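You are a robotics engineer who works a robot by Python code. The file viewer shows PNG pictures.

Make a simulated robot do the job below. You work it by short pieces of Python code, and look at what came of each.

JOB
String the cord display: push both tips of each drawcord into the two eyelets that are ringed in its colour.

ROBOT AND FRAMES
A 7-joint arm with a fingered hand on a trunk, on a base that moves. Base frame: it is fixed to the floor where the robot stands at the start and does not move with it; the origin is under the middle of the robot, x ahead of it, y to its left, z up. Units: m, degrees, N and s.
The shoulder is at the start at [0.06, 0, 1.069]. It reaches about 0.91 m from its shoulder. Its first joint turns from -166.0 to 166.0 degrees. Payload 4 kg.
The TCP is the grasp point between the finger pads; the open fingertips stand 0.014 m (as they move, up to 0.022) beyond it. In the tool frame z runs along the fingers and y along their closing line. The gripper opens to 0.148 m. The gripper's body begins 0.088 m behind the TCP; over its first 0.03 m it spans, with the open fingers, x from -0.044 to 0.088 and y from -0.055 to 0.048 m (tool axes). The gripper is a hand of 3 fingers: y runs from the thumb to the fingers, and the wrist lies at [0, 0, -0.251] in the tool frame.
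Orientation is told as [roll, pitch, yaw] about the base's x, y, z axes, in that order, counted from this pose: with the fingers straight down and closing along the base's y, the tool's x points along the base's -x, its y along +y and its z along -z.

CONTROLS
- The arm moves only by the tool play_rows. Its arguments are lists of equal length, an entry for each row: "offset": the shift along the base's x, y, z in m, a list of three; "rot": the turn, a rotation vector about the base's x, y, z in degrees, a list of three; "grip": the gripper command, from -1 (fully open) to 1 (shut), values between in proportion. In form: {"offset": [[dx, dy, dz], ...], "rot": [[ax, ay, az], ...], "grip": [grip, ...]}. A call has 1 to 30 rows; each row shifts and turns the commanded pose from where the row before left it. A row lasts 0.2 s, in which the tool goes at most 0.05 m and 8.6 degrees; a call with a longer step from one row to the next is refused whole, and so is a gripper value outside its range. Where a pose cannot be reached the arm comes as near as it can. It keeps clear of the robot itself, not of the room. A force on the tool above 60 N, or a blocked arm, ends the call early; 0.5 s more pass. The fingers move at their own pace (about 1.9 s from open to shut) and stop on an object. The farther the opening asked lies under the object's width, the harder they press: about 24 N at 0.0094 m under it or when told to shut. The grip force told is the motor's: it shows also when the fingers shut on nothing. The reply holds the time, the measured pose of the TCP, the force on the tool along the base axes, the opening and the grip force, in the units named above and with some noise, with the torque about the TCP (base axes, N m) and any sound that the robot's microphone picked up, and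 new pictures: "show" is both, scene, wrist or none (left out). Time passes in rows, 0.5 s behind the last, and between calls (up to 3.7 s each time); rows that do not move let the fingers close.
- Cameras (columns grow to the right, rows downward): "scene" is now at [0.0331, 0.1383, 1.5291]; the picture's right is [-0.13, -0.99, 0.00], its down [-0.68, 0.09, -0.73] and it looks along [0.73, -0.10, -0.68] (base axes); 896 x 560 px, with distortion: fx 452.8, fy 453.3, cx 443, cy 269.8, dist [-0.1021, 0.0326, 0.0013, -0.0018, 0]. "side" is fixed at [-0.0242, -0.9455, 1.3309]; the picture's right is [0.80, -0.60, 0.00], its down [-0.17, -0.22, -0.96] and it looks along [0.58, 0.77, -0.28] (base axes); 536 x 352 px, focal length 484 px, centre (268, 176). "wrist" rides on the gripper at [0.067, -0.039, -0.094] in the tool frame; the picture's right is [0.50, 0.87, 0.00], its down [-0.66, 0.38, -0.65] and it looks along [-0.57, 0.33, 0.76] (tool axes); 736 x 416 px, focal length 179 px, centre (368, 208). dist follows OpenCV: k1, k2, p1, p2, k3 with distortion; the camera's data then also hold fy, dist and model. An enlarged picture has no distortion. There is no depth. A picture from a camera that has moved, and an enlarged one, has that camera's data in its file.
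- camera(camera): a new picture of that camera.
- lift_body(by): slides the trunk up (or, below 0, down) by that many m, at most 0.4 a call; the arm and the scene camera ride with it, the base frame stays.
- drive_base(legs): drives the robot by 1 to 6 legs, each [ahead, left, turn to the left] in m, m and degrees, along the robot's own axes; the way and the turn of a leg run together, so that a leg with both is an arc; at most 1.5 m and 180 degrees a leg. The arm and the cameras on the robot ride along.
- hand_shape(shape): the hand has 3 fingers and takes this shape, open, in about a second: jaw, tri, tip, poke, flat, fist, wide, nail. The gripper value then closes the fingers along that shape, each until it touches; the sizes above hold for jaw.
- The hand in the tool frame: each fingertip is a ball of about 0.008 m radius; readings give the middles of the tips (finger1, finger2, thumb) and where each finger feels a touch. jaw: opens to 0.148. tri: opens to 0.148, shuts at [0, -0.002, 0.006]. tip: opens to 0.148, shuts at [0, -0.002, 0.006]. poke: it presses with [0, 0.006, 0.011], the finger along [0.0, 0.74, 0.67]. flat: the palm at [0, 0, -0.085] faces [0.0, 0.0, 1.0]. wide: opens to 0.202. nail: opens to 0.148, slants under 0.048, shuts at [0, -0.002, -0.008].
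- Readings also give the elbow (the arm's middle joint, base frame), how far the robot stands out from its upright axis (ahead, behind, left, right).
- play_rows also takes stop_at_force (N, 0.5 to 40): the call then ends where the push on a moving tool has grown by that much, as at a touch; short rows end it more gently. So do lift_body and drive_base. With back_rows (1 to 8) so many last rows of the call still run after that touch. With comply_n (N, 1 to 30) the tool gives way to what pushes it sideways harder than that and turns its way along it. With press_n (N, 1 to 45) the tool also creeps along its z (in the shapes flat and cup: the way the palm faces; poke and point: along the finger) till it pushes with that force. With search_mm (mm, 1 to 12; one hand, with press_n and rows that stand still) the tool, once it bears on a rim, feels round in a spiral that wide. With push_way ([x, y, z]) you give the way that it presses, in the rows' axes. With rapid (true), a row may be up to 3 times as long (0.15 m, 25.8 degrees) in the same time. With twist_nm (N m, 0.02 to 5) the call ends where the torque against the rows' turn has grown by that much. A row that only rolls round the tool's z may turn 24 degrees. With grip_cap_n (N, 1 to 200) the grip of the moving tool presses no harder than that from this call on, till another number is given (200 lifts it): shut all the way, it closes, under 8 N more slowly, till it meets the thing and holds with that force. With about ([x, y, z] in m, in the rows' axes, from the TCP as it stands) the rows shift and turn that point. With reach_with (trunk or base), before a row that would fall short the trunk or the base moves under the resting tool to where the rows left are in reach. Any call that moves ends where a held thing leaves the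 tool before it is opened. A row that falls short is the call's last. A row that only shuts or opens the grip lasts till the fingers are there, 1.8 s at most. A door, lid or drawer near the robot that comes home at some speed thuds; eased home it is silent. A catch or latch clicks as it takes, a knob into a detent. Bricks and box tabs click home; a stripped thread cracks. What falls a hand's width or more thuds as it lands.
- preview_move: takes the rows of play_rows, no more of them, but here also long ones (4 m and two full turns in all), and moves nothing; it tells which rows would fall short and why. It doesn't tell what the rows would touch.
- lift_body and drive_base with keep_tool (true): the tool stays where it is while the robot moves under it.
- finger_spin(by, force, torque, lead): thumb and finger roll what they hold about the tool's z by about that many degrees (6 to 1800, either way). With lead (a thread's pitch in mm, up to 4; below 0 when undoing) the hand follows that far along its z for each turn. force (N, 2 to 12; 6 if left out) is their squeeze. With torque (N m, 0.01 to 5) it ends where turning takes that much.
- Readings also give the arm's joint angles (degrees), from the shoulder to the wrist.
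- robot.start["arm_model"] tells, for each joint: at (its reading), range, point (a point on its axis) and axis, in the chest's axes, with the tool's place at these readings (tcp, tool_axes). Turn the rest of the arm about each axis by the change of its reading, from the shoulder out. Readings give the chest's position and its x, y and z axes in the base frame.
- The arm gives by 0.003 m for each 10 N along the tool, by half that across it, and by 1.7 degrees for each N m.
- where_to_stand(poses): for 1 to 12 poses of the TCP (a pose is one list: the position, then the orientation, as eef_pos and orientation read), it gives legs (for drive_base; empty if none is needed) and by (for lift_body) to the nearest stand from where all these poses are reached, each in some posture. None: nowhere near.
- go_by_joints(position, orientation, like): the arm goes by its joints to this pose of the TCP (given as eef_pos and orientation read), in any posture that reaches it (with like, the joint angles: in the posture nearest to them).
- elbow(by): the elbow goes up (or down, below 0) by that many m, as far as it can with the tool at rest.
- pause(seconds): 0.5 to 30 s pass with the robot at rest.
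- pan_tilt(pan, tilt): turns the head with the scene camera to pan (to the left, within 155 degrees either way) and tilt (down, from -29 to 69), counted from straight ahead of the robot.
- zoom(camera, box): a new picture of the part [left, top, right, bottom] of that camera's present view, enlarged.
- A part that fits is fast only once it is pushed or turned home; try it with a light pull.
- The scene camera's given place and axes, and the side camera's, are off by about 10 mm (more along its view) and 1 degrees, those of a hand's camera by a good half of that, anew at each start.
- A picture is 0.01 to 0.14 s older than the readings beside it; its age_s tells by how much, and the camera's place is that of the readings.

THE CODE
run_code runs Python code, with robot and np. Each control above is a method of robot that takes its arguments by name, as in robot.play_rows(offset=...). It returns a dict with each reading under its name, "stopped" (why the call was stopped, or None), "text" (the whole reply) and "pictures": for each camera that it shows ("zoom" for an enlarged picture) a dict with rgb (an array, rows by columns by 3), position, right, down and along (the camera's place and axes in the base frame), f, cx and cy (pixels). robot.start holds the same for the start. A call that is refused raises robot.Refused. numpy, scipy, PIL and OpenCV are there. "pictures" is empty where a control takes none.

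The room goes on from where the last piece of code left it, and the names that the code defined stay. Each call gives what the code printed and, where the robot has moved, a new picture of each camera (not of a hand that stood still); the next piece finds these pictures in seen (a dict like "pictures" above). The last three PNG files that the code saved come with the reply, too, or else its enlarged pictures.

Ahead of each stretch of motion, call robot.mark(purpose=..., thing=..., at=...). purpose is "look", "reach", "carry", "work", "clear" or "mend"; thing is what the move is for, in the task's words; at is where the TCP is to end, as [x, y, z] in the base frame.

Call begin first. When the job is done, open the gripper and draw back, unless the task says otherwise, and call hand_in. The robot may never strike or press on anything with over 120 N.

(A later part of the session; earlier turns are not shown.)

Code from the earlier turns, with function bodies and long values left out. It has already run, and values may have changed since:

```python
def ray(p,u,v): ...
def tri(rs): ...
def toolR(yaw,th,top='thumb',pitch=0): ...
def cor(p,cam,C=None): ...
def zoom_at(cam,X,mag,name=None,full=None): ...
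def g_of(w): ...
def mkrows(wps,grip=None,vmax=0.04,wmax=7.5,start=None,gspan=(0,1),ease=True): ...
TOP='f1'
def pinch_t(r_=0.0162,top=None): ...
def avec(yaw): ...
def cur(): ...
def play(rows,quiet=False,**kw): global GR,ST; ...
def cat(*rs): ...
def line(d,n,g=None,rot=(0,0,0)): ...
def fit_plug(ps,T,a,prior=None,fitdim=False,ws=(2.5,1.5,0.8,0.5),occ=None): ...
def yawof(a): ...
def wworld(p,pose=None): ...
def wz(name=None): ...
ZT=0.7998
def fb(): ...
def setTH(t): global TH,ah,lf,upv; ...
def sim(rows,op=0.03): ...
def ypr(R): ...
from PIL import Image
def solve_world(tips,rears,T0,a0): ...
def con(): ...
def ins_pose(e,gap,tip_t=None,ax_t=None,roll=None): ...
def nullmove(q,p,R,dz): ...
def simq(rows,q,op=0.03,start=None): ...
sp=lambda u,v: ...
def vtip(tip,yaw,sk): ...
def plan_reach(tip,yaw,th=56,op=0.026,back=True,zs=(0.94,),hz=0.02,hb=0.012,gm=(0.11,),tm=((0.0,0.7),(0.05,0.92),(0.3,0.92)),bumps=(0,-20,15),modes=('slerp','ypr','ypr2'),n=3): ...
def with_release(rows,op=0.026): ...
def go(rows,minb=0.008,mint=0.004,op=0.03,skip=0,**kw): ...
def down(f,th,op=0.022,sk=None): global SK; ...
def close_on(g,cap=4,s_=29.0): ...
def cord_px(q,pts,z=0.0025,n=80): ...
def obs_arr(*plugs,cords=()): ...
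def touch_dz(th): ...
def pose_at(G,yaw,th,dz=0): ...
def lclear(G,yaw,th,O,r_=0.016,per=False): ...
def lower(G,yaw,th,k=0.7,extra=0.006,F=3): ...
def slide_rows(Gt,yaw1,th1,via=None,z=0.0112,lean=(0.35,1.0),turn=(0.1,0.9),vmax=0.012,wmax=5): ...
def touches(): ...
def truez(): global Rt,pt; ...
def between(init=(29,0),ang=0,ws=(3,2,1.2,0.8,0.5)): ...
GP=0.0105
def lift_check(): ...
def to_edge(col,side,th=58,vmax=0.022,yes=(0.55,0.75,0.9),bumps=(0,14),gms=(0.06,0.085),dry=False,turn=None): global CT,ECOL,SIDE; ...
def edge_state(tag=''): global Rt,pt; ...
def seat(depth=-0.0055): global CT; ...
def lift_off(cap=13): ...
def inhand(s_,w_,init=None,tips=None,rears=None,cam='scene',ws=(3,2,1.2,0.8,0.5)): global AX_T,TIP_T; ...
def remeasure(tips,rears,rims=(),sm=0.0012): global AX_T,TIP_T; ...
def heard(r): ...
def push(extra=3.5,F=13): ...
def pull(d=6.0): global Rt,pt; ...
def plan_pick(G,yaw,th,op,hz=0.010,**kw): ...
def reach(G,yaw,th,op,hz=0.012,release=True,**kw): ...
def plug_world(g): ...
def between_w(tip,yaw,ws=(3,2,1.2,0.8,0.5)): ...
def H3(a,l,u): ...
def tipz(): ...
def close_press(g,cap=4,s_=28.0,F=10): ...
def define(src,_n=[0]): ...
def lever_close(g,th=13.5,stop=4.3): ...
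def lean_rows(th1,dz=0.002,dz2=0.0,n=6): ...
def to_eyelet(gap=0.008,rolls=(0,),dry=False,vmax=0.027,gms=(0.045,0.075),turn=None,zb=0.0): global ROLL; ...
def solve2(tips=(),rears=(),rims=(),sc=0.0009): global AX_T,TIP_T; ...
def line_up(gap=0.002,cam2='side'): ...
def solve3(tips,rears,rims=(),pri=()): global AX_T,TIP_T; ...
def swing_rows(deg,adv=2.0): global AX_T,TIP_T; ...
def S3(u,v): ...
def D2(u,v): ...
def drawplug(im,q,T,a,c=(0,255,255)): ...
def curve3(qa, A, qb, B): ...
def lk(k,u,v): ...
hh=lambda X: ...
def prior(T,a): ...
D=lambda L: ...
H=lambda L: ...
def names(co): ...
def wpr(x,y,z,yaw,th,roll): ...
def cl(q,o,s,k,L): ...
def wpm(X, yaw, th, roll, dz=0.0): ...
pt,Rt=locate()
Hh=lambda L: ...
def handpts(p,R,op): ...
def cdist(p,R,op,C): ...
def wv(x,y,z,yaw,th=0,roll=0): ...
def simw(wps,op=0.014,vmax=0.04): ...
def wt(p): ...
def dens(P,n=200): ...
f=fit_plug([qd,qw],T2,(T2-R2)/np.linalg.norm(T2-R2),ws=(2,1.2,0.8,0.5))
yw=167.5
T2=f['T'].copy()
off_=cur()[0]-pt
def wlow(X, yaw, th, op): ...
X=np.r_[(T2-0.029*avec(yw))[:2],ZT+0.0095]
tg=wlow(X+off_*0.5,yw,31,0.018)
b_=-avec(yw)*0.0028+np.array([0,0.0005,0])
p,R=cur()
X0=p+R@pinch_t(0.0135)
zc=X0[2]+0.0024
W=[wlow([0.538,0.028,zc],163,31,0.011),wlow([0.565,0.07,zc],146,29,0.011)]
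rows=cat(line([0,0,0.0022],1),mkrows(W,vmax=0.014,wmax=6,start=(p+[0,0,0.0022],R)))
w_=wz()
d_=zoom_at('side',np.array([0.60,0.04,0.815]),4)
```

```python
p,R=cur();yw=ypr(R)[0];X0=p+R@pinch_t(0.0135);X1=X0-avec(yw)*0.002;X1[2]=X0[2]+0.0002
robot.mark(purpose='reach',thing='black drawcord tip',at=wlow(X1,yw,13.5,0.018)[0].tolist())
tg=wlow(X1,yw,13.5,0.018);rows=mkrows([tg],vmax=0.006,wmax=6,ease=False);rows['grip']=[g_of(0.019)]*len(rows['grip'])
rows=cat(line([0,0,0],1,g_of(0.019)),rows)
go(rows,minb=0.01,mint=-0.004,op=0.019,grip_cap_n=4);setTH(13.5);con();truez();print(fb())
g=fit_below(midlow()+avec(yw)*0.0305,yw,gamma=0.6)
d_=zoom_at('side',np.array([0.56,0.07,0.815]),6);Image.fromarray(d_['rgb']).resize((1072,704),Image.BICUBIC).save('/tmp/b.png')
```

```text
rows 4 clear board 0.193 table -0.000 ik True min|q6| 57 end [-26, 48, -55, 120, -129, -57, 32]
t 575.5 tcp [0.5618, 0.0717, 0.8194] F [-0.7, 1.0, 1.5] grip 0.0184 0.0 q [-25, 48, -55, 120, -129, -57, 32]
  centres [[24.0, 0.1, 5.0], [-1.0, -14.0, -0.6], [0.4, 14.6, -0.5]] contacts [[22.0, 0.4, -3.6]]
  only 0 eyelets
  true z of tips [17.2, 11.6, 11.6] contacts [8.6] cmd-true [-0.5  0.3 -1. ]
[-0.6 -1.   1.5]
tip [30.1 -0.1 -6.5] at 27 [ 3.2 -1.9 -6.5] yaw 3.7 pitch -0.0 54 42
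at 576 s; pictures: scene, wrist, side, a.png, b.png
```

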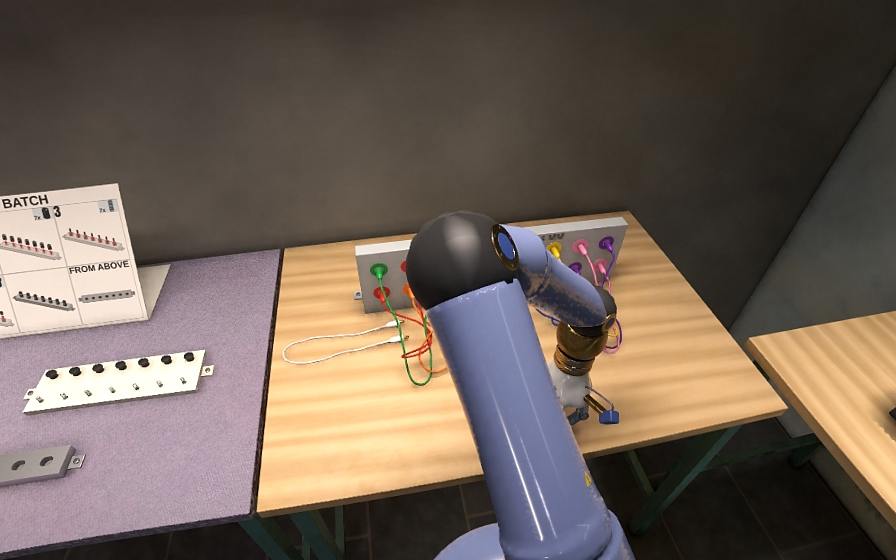

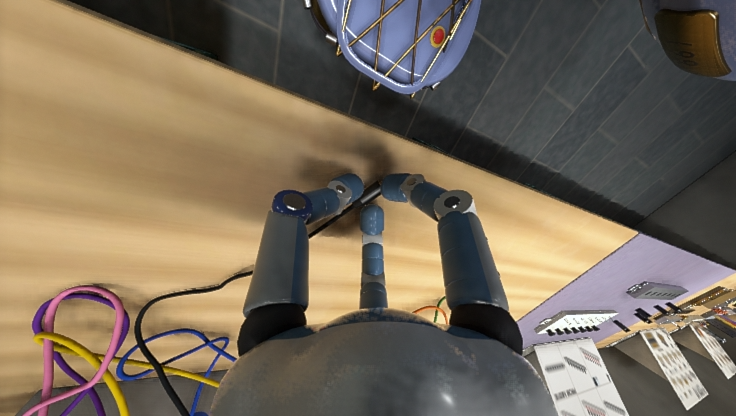

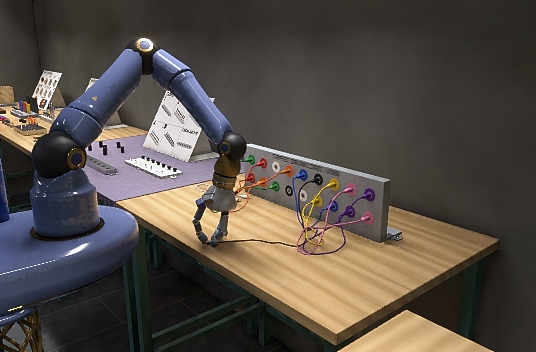

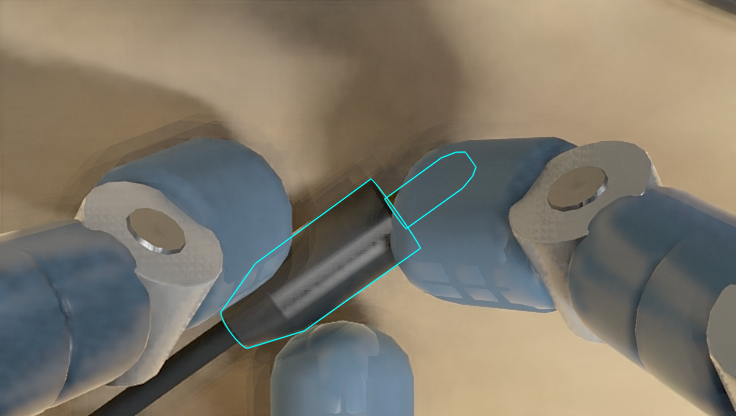

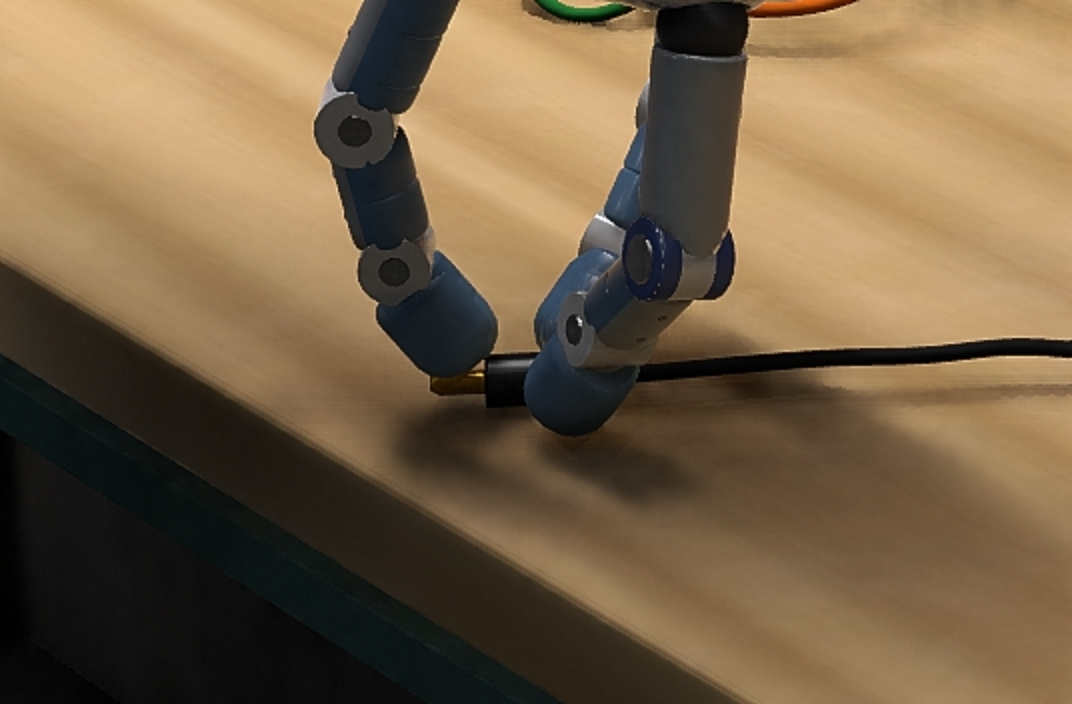

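```python
d=avec(yw)*0.002+avec(yw-90)*0.0008
play(cat(line(d+[0,0,0.0003],1),line([0,0,-0.0044],2),line([0,0,0],1,g_of(GP)),line([0,0,0],1,g_of(GP))),grip_cap_n=4);con();truez();print(fb())
w_=wz();Image.fromarray((255*(w_['rgb']/255)**0.6).astype('uint8')).save('/tmp/a.png')
d_=zoom_at('side',np.array([0.56,0.07,0.815]),6);Image.fromarray(d_['rgb']).resize((1072,704),Image.BICUBIC).save('/tmp/b.png')
```

```text
t 577.4 tcp [0.5612, 0.0758, 0.8161] F [-0.8, 0.5, 4.6] grip 0.0178 4.4 q [-26, 49, -54, 120, -129, -57, 32]
  centres [[23.9, 0.0, 6.5], [1.2, -12.1, 0.9], [0.1, 12.7, 1.5]] contacts [[22.7, 0.7, -2.1], [0.3, -5.6, 1.2], [-0.2, 7.4, -2.3]]
  only 0 eyelets
  true z of tips [16.0, 10.4, 10.9] contacts [7.5, 10.7, 7.1] cmd-true [-1.1 -0.8 -2.5]
[-1.  -0.2  5.3]
at 577 s; pictures: scene, wrist, side, a.png, b.png
```

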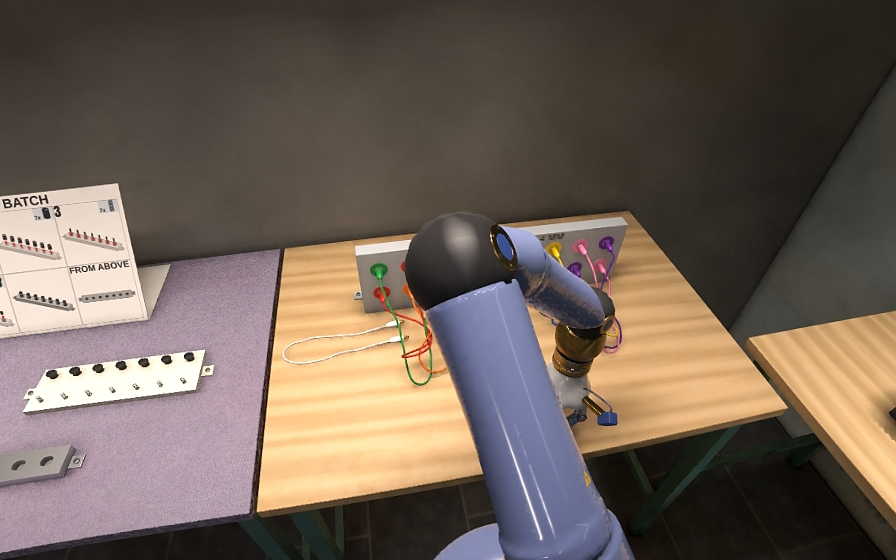

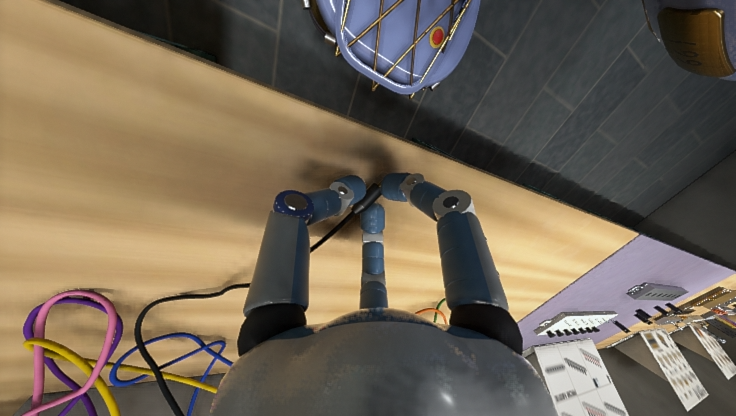

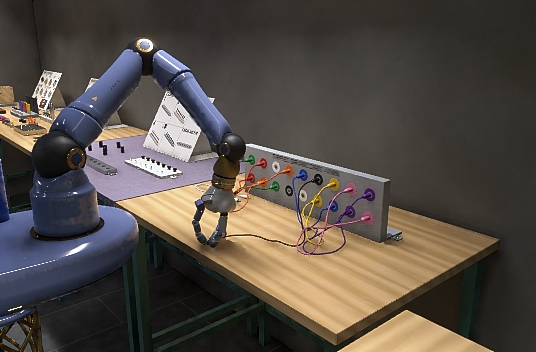

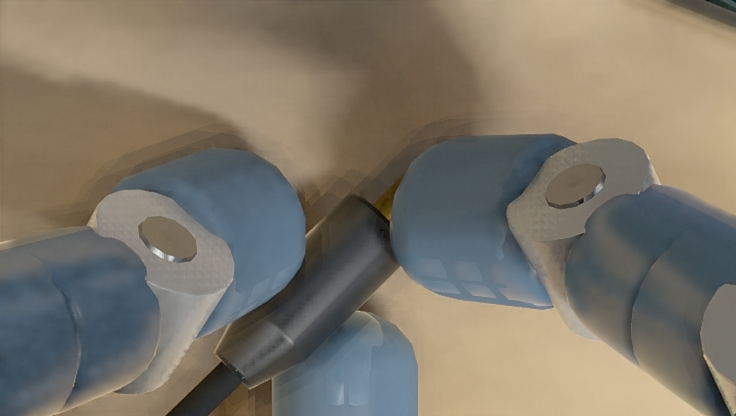

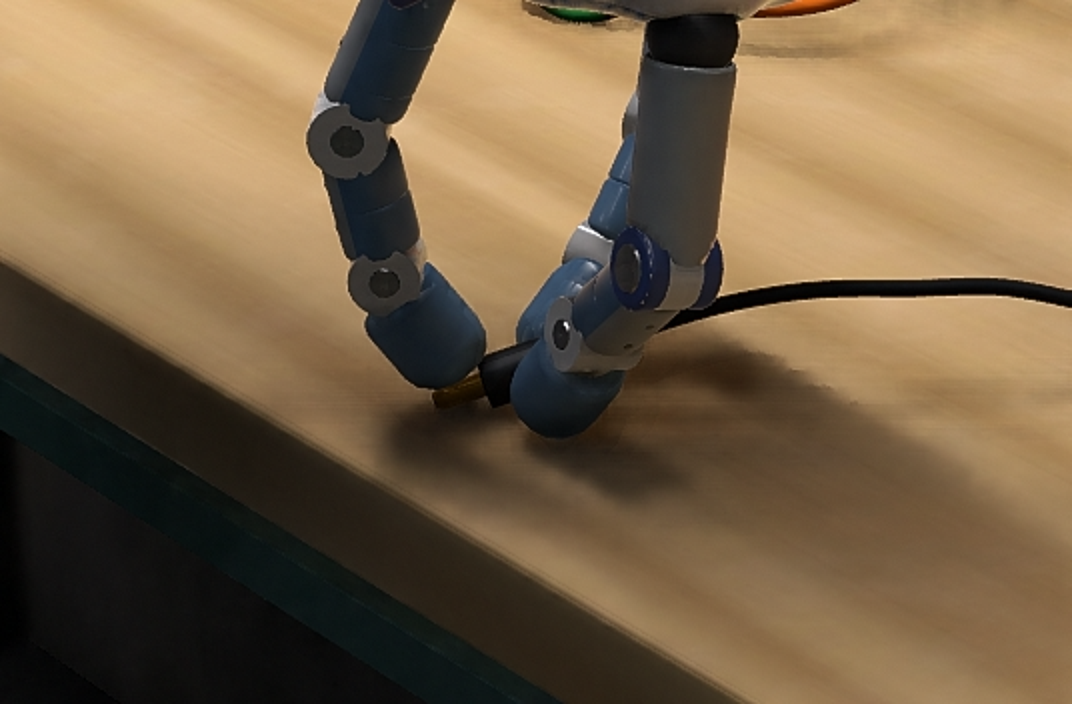

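```python
lean_go([0.02,0.035],50,-22)
W=[wpr(0.63,0.15,ZT+0.04,92,50,0),wpr(0.70,0.155,ZT+0.06,52,52,0),wpr(0.765,0.145,ZT+0.068,18,56,-8),wpr(0.82,0.155,ZT+0.062,4,54,-19)]
for rl in(-23,23):
    W=[wpr(0.63,0.15,ZT+0.04,92,50,0),wpr(0.70,0.155,ZT+0.06,52,52,0),wpr(0.765,0.145,ZT+0.068,18,56,rl*0.35),wpr(0.82,0.155,ZT+0.062,4,54,rl*0.8)]
    rows=carry_by(W,gap=0.014,roll=rl,dry=True,vmax=0.025);o,Q=sim(rows,0.012);print(Q[-9:].round().astype(int))
```

```text
rows 8 clear board 0.148 table 0.001 ik True min|q6| 58 end [-4, 65, -44, 92, -128, -97, 54]
t 578.7 tcp [0.5727, 0.0908, 0.8227] F [-0.4, -0.2, 0.4] grip 0.0114 3.9 q [-19, 55, -52, 109, -131, -74, 44] stopped in row 5: the held thing left the tool; the commanded pose is now the measured one
cmd [0.5728 0.0902 0.8217]
Traceback (most recent call last):
  File "code479", line 1, in <module>
    lean_go([0.02,0.035],50,-22)
    ~~~~~~~^^^^^^^^^^^^^^^^^^^^^
  File "code135", line 10, in go
    r=play(rows,**kw);must(not r['stopped'],'stopped');return r
                      ~~~~^^^^^^^^^^^^^^^^^^^^^^^^^^^^
  File "code76", line 35, in must
    if not c: raise Halt(msg)
              ^^^^^^^^^^^^^^^
Halt: stopped
at 579 s; pictures: scene, wrist, side
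```

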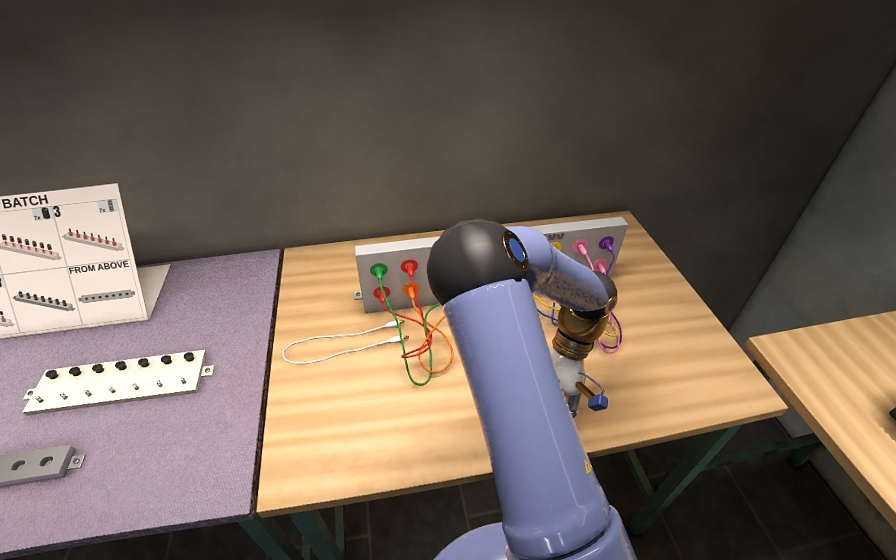

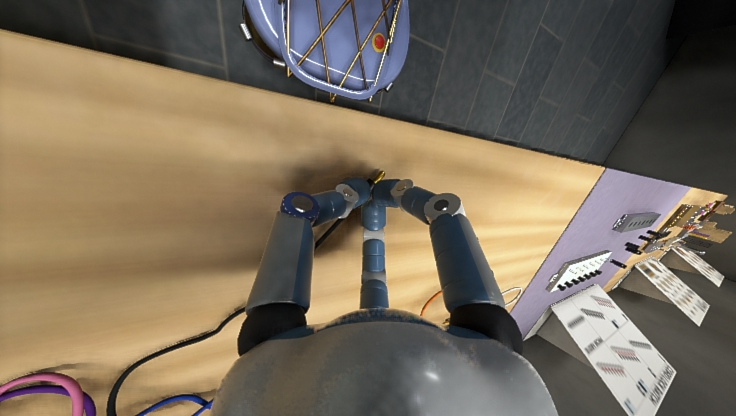

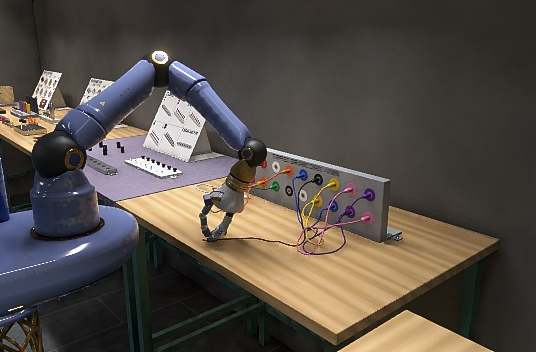

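```python
print(ypr(cur()[1]),np.degrees(np.arccos(-cur()[1][2,2])));setTH(float(np.degrees(np.arccos(-cur()[1][2,2]))));con();truez()
w_=wz();Image.fromarray((255*(w_['rgb']/255)**0.6).astype('uint8')).save('/tmp/a.png')
d_=zoom_at('side',np.array([0.57,0.09,0.815]),6);Image.fromarray(d_['rgb']).resize((1072,704),Image.BICUBIC).save('/tmp/b.png')
```

```text
[136.8845  13.0083  -0.1159] 26.50855160106422
  centres [[12.8, 0.1, 9.2], [3.0, -8.9, 4.2], [2.2, 9.3, 2.0]] contacts [[4.7, -3.9, -3.8], [1.3, 5.3, -2.8]]
  only 0 eyelets
  true z of tips [22.6, 17.6, 15.4] contacts [9.6, 10.6] cmd-true [-0.1 -0.  -0.3]
at 579 s; pictures: a.png, b.png
```

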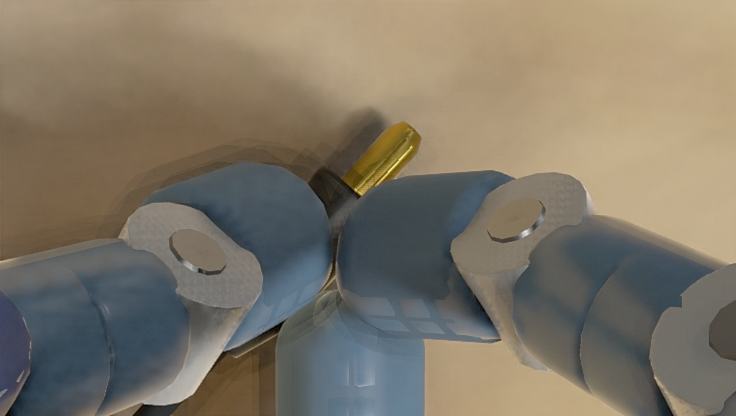

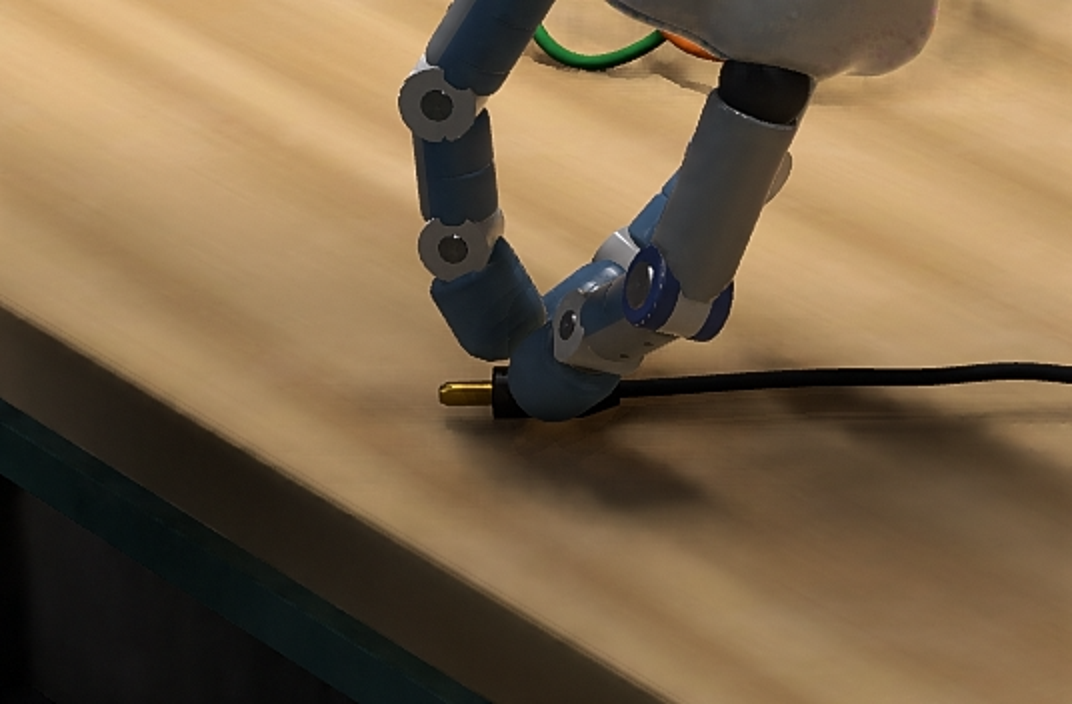

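```python
qw=wworld(w_,(pt,Rt));qd=cor(d_,'side')
T2,e=tri([ray(qw,412,128),ray(qd,*H([(439,395)])[0])]);print(T2,(T2[2]-ZT)*1000,e)
f=fit_plug([qd,qw],T2,avec(141),ws=(2,1.2,0.8,0.5));print(f['T'],f['a'],yawof(f['a']),f['n'],f['inl'])
T2=f['T'];yw=yawof(f['a']);G_=T2-0.0305*avec(yw)
tg=wp(G_[0],G_[1],ZT+0.0185,yw,13.5)
robot.mark(purpose='mend',thing='black drawcord tip that slipped',at=tg[0].tolist())
rows=mkrows([tg],vmax=0.006,wmax=6,ease=False);rows['grip']=[g_of(0.019)]*len(rows['grip'])
go(cat(line([0,0,0.002],1,g_of(0.019)),rows) if False else cat(line([0,0,0],1,g_of(0.019)),rows),minb=0.01,mint=-0.002,op=0.019,grip_cap_n=4);setTH(13.5);con();truez()
g=fit_below(T2,yw,gamma=0.6)
d_=zoom_at('side',np.array([0.57,0.09,0.815]),6);Image.fromarray(d_['rgb']).resize((1072,704),Image.BICUBIC).save('/tmp/b.png')
```

```text
[0.5524 0.1025 0.806 ] 6.240467171030883 [np.float64(0.0002612963698725315), np.float64(0.0002612963698725689)]
[0.5523 0.103  0.806 ] [-0.8298  0.5581  0.0017] 146.07503577687908 166 106
  rows 4 clear board 0.203 table 0.003 ik True min|q6| 58 end [-28, 48, -55, 119, -130, -58, 36]
t 580.4 tcp [0.5725, 0.0896, 0.8268] F [0.8, -0.4, 0.0] grip 0.0198 0.1 q [-28, 48, -55, 119, -130, -58, 36]
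  centres [[25.2, -0.6, 5.3], [-0.7, -14.4, -1.0], [-0.4, 15.6, -0.3]] contacts []
  only 0 eyelets
  true z of tips [25.2, 18.8, 19.5] contacts [] cmd-true [-0.6  0.7 -1.3]
tip [ 30.2  -0.4 -14.2] at 27 [  3.2  -0.3 -14.2] yaw -0.1 pitch 0.0 77 77
at 580 s; pictures: scene, wrist, side, a.png, b.png
```

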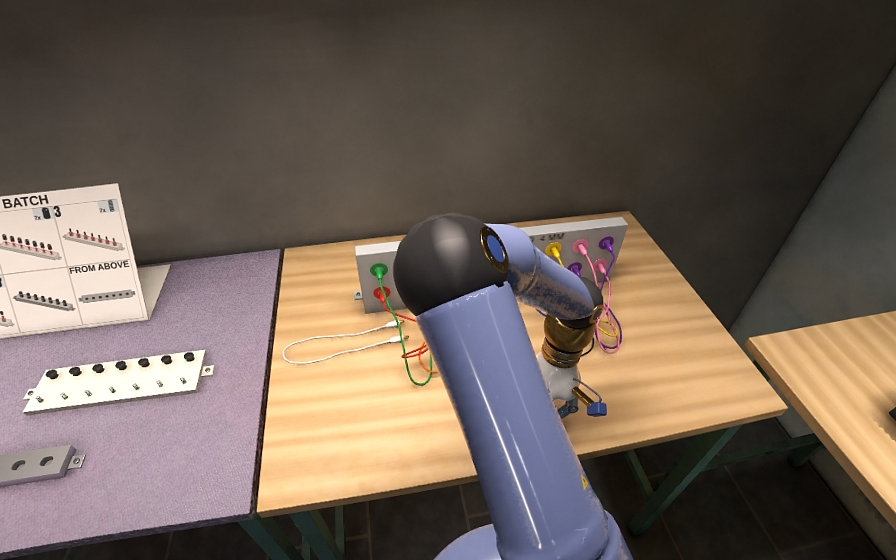

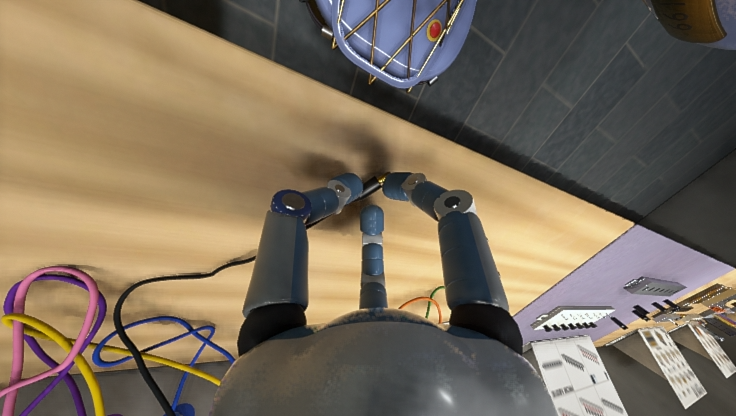

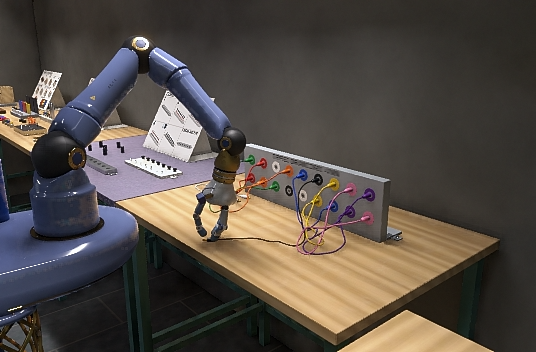

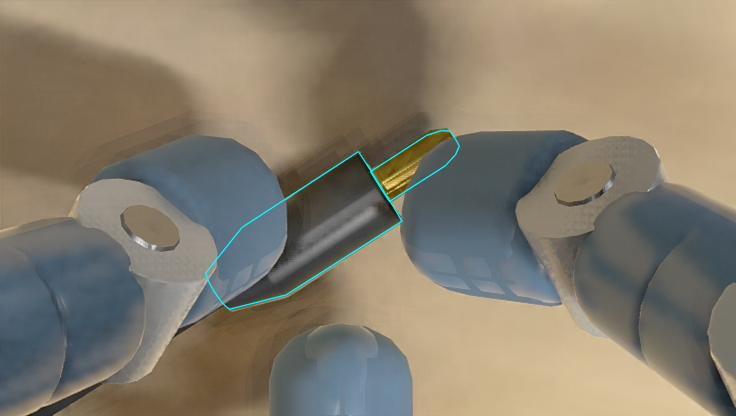

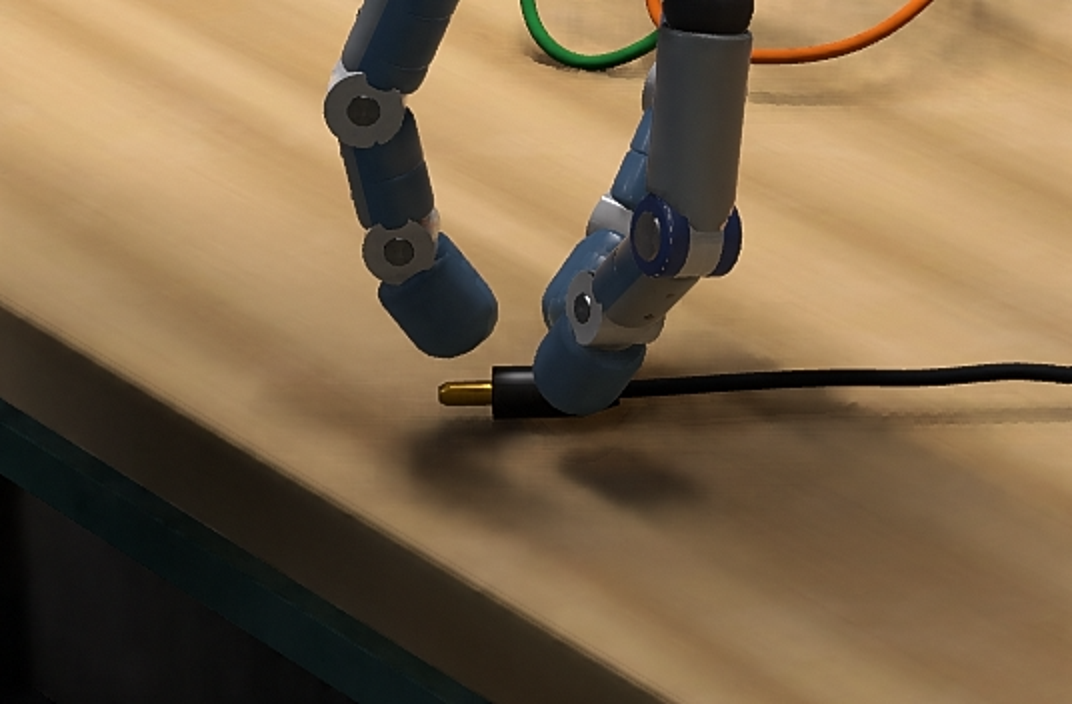

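```python
lever_close(g);print(fb())
d_=zoom_at('side',np.array([0.57,0.09,0.815]),6);Image.fromarray(d_['rgb']).resize((1072,704),Image.BICUBIC).save('/tmp/b.png')
```

```text
shift [-0.7  0.8 -3.9] turn -0.1 height 19.4
t 582.1 tcp [0.5698, 0.09, 0.8156] F [-2.0, 0.4, 7.6] grip 0.019 4.2 q [-27, 49, -54, 119, -129, -57, 35]
  centres [[24.5, -0.3, 7.1], [0.2, -11.8, 1.8], [0.2, 13.7, 1.5]] contacts [[23.6, 1.0, -1.7], [0.9, -5.5, 0.3], [-0.1, 7.8, -3.4]]
  only 0 eyelets
  true z of tips [16.1, 10.7, 10.4] contacts [7.3, 9.3, 5.5] cmd-true [ 0.7  0.1 -3.1]
[-1.6 -1.   7.2]
at 582 s; pictures: scene, wrist, side, a.png, b.png
```

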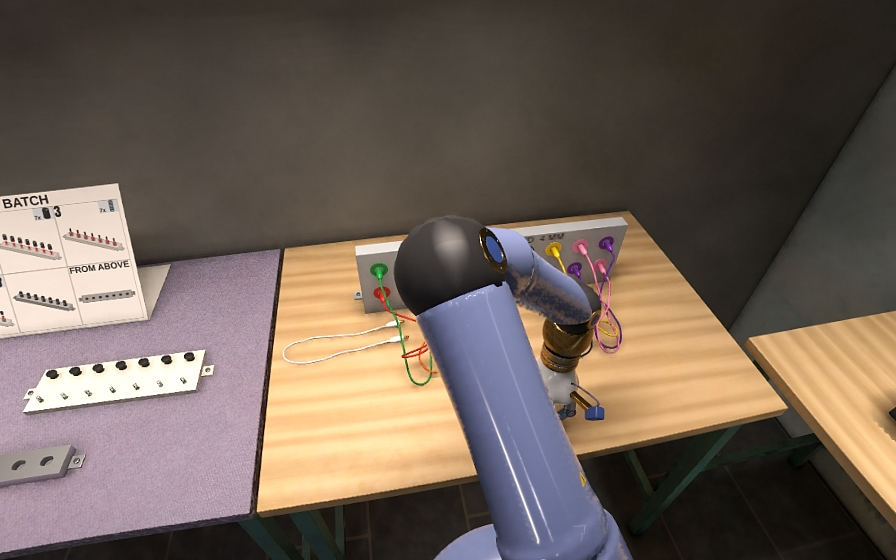

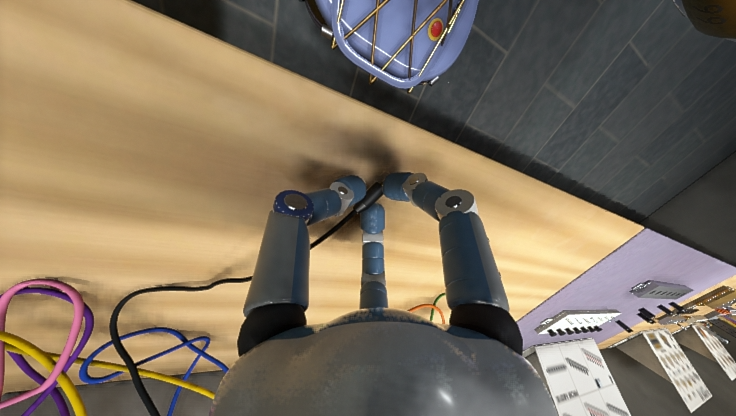

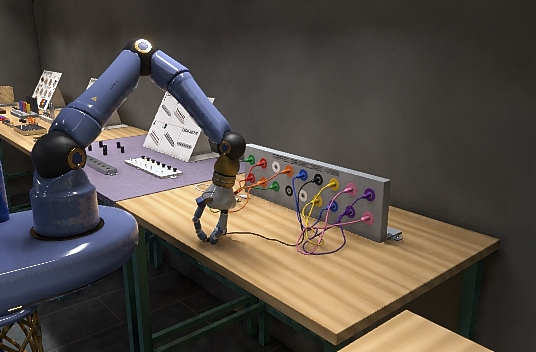

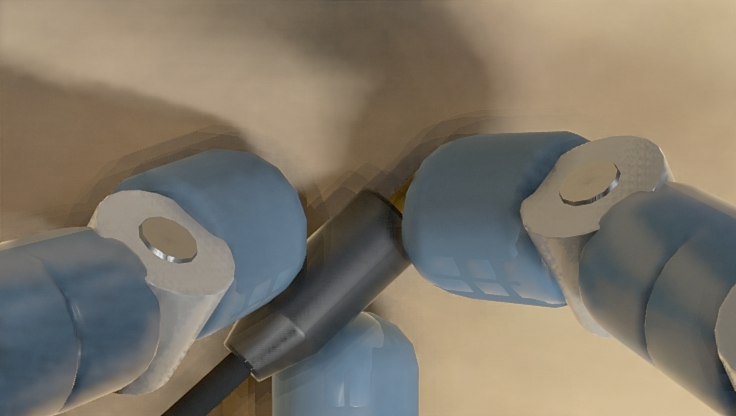

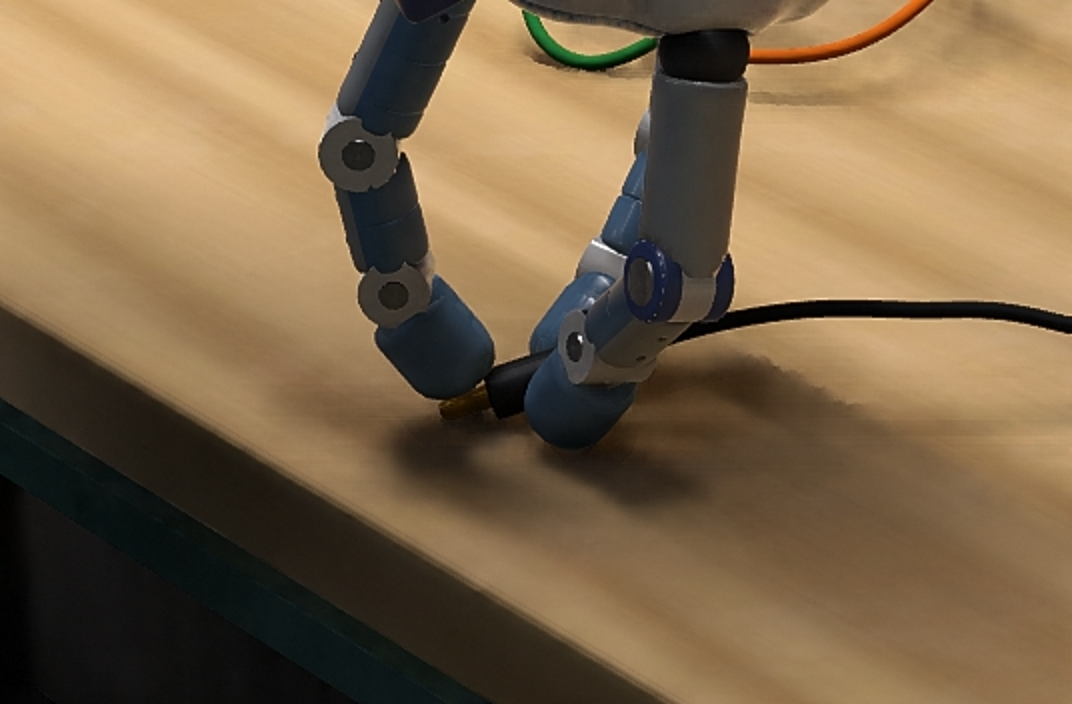

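```python
lean_up(50,-10,z0=0.0035)
for rl in(-23,23):
    W=[wpr(0.62,0.135,ZT+0.035,105,50,0),wpr(0.69,0.155,ZT+0.06,60,52,0),wpr(0.76,0.145,ZT+0.068,20,56,rl*0.35),wpr(0.82,0.155,ZT+0.062,4,54,rl*0.8)]
    rows=carry_by(W,gap=0.014,roll=rl,dry=True,vmax=0.025);o,Q=sim(rows,0.012);print(Q[-9:].round().astype(int))
```

```text
rows 7 clear board 0.125 table -0.003 ik True min|q6| 61 end [-4, 68, -44, 87, -135, -98, 48]
t 584.0 tcp [0.5774, 0.0879, 0.8214] F [-0.2, -0.6, 0.8] grip 0.0164 3.4 q [-4, 67, -44, 87, -135, -99, 48]
  centres [[11.2, -0.6, 16.7], [0.1, -11.6, 2.3], [-0.7, 13.7, 1.3]] contacts [[12.6, -0.0, 9.3], [-0.0, -5.6, 1.4], [0.2, 6.1, 1.5]]
  only 0 eyelets
  true z of tips [28.1, 13.7, 12.7] contacts [20.7, 12.8, 13.0] cmd-true [-1.8  0.1 -0.6]
  rows 21 board 0.014 table 0.006 ik True q6 45 margin 16 step 13 [-12.  48. -30. 106. -61. -45. 140.]
  tip gap [339 325 311 296 281 266 251 235 220 205 190 176 162 149 134 118  98  73  49  25  14]
[[-12  48 -43 124 -73 -77  92]
 [-13  47 -42 126 -67 -75  95]
 [-14  46 -41 127 -60 -71  98]
 [-16  46 -40 128 -53 -67 102]
 [-17  46 -38 126 -48 -63 107]
 [-18  46 -36 123 -44 -58 114]
 [-18  47 -34 119 -42 -52 121]
 [-14  48 -31 110 -55 -47 133]
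 [-12  48 -30 106 -61 -45 140]]
  rows 21 board 0.014 table 0.006 ik True q6 15 margin 14 step 13 [-41.  53. -43. 109.  -9. -15.  81.]
  tip gap [339 325 311 296 281 266 251 235 220 205 189 175 162 148 133 117  97  73  49  25  14]
[[-15  46 -44 127 -69 -74  86]
 [-17  45 -43 130 -60 -70  85]
 [-20  45 -42 132 -50 -66  85]
 [-24  45 -41 133 -39 -62  85]
 [-29  45 -41 131 -28 -54  84]
 [-36  47 -42 127 -17 -44  82]
 [-41  51 -44 121  -7 -34  81]
 [-41  52 -44 113  -8 -21  81]
 [-41  53 -43 109  -9 -15  81]]
at 584 s; pictures: scene, wrist, side, a.png
```

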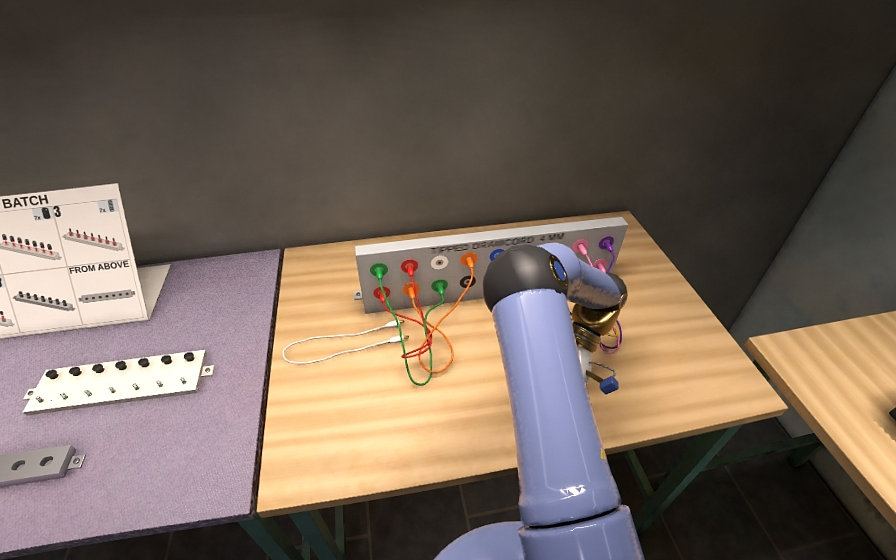

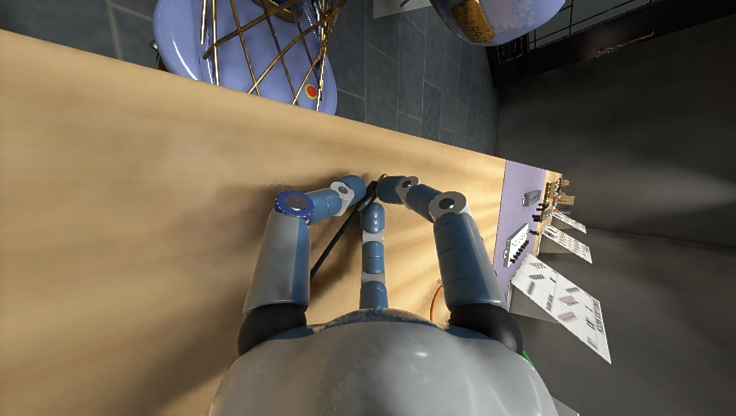

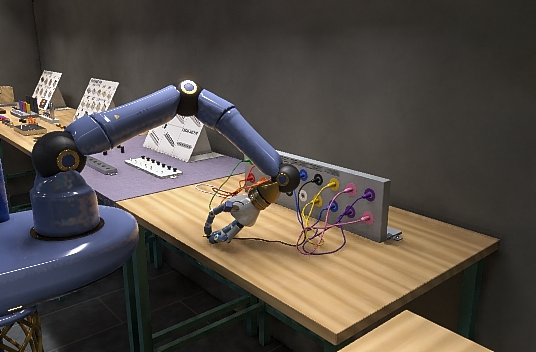

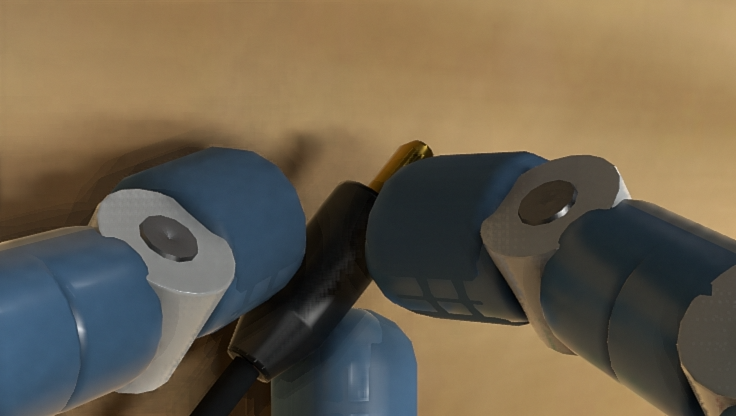

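```python
rl=-23
W=[wpr(0.62,0.13,ZT+0.035,105,50,0),wpr(0.69,0.145,ZT+0.058,60,52,0),wpr(0.76,0.14,ZT+0.066,20,55,rl*0.35),wpr(0.82,0.153,ZT+0.062,4,53,rl*0.8)]
carry_by(W,gap=0.014,roll=rl,vmax=0.025,grip_cap_n=9);look3()
d_=zoom_at('side',np.array([0.80,0.13,0.86]),3);Image.fromarray(d_['rgb']).resize((1072,704),Image.BICUBIC).save('/tmp/c.png')
```

```text
rows 21 clear board 0.014 table 0.006 ik True min|q6| 46 end [-12, 49, -31, 106, -61, -46, 140]
t 588.6 tcp [0.8574, 0.155, 0.8681] F [-0.3, -0.3, -0.7] grip 0.0149 6.2 q [-12, 48, -30, 106, -61, -45, 141]
  centres [[10.7, 0.2, 14.4], [0.3, -11.0, 3.4], [-0.4, 12.1, 1.8]] contacts [[14.9, -0.9, 8.1], [-0.9, -6.6, 2.6], [0.7, 6.8, 1.4]]
hole - tip [13.  -0.7 -0.4] axis [1.     0.0032 0.0004] cmd-true [-1.  -0.6 -0.4]
at 589 s; pictures: scene, wrist, side, a.png, b.png, c.png
```

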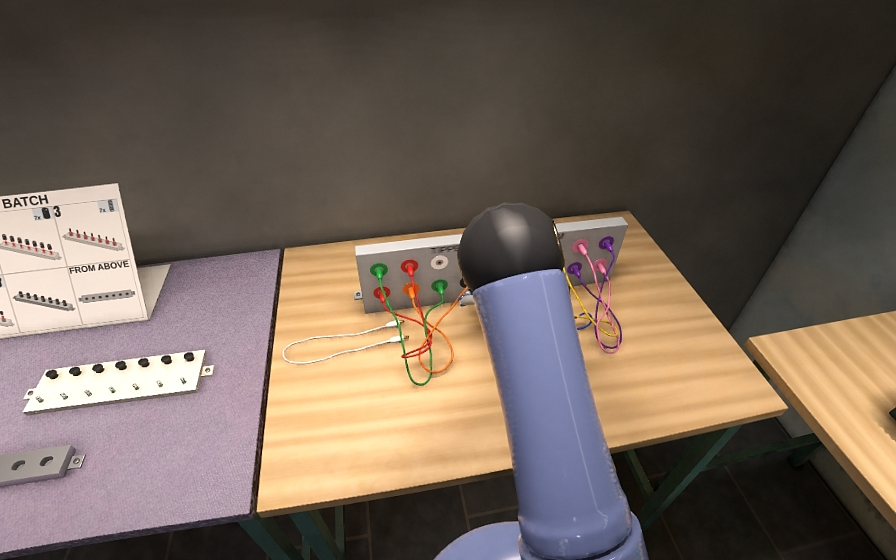

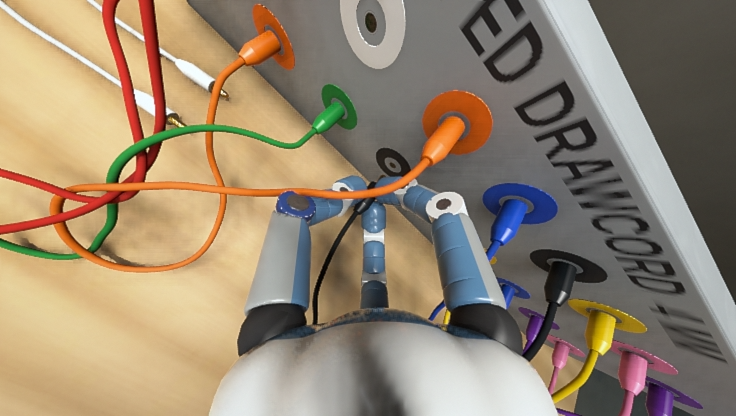

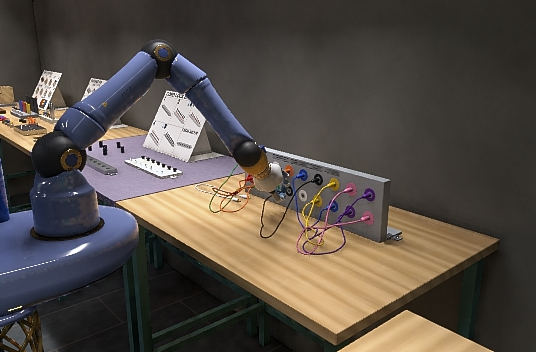

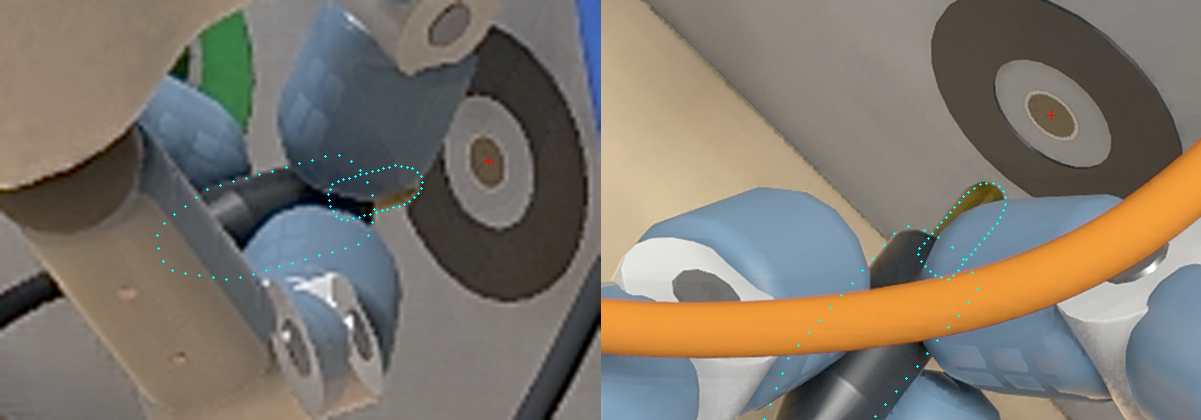

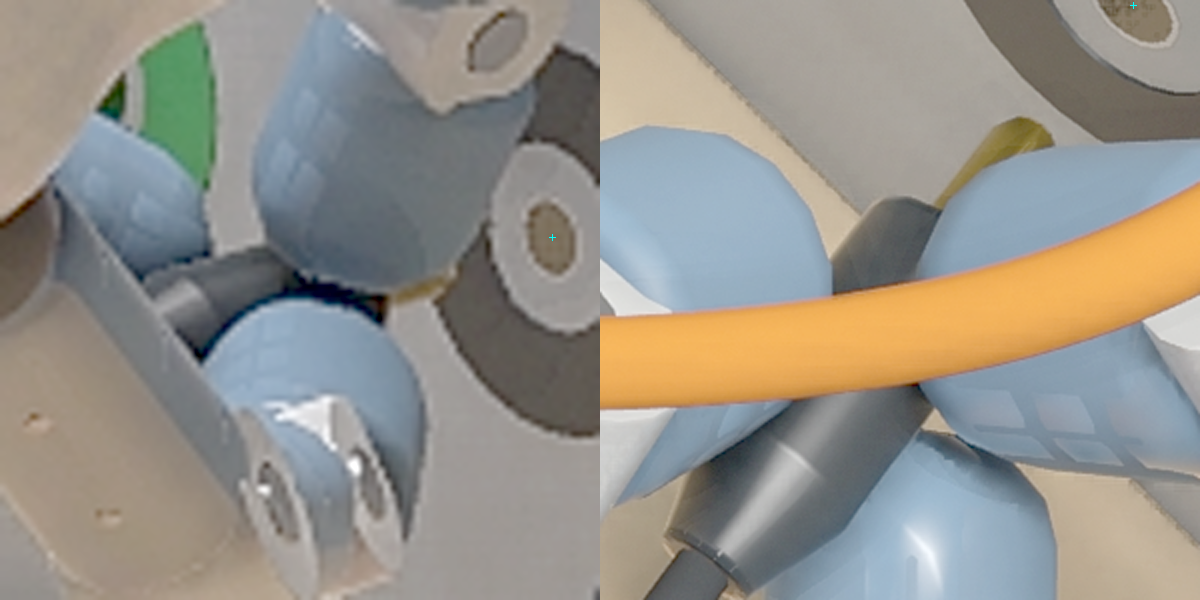

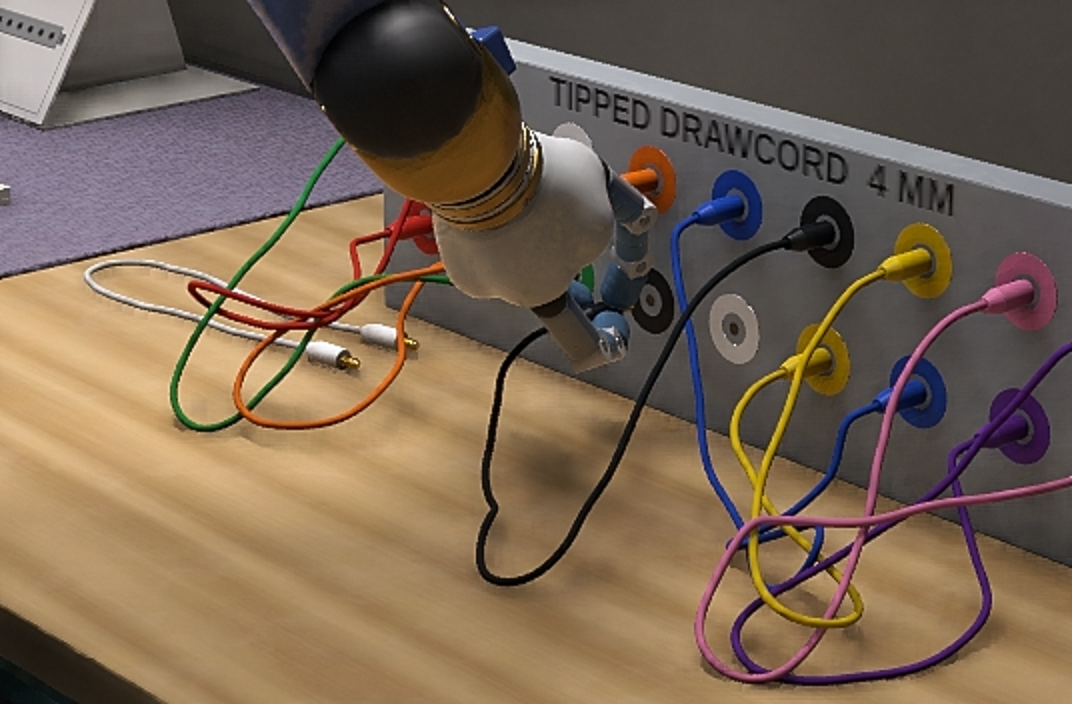

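```python
fit3(s0=[(215,255),(255,246)],p0=[(397,303),(420,298),(440,291),(453,278)],s1=[(862,220),(838,255),(895,197),(905,447),(870,495),(850,522)],p1=[(945,192),(970,158),(995,128),(1020,117),(1043,125),(1054,143)],r1=[(703,566)])
```

```text
hole-tip [13.3 -0.3 -0.6] axis [ 0.9992 -0.0384 -0.01  ] hand [28.9  0.5  2.4] off z 42.6 scale [ 0. -0.] sd [0.2 0.1 0.2] res 1.5
at 589 s; pictures: a.png
```

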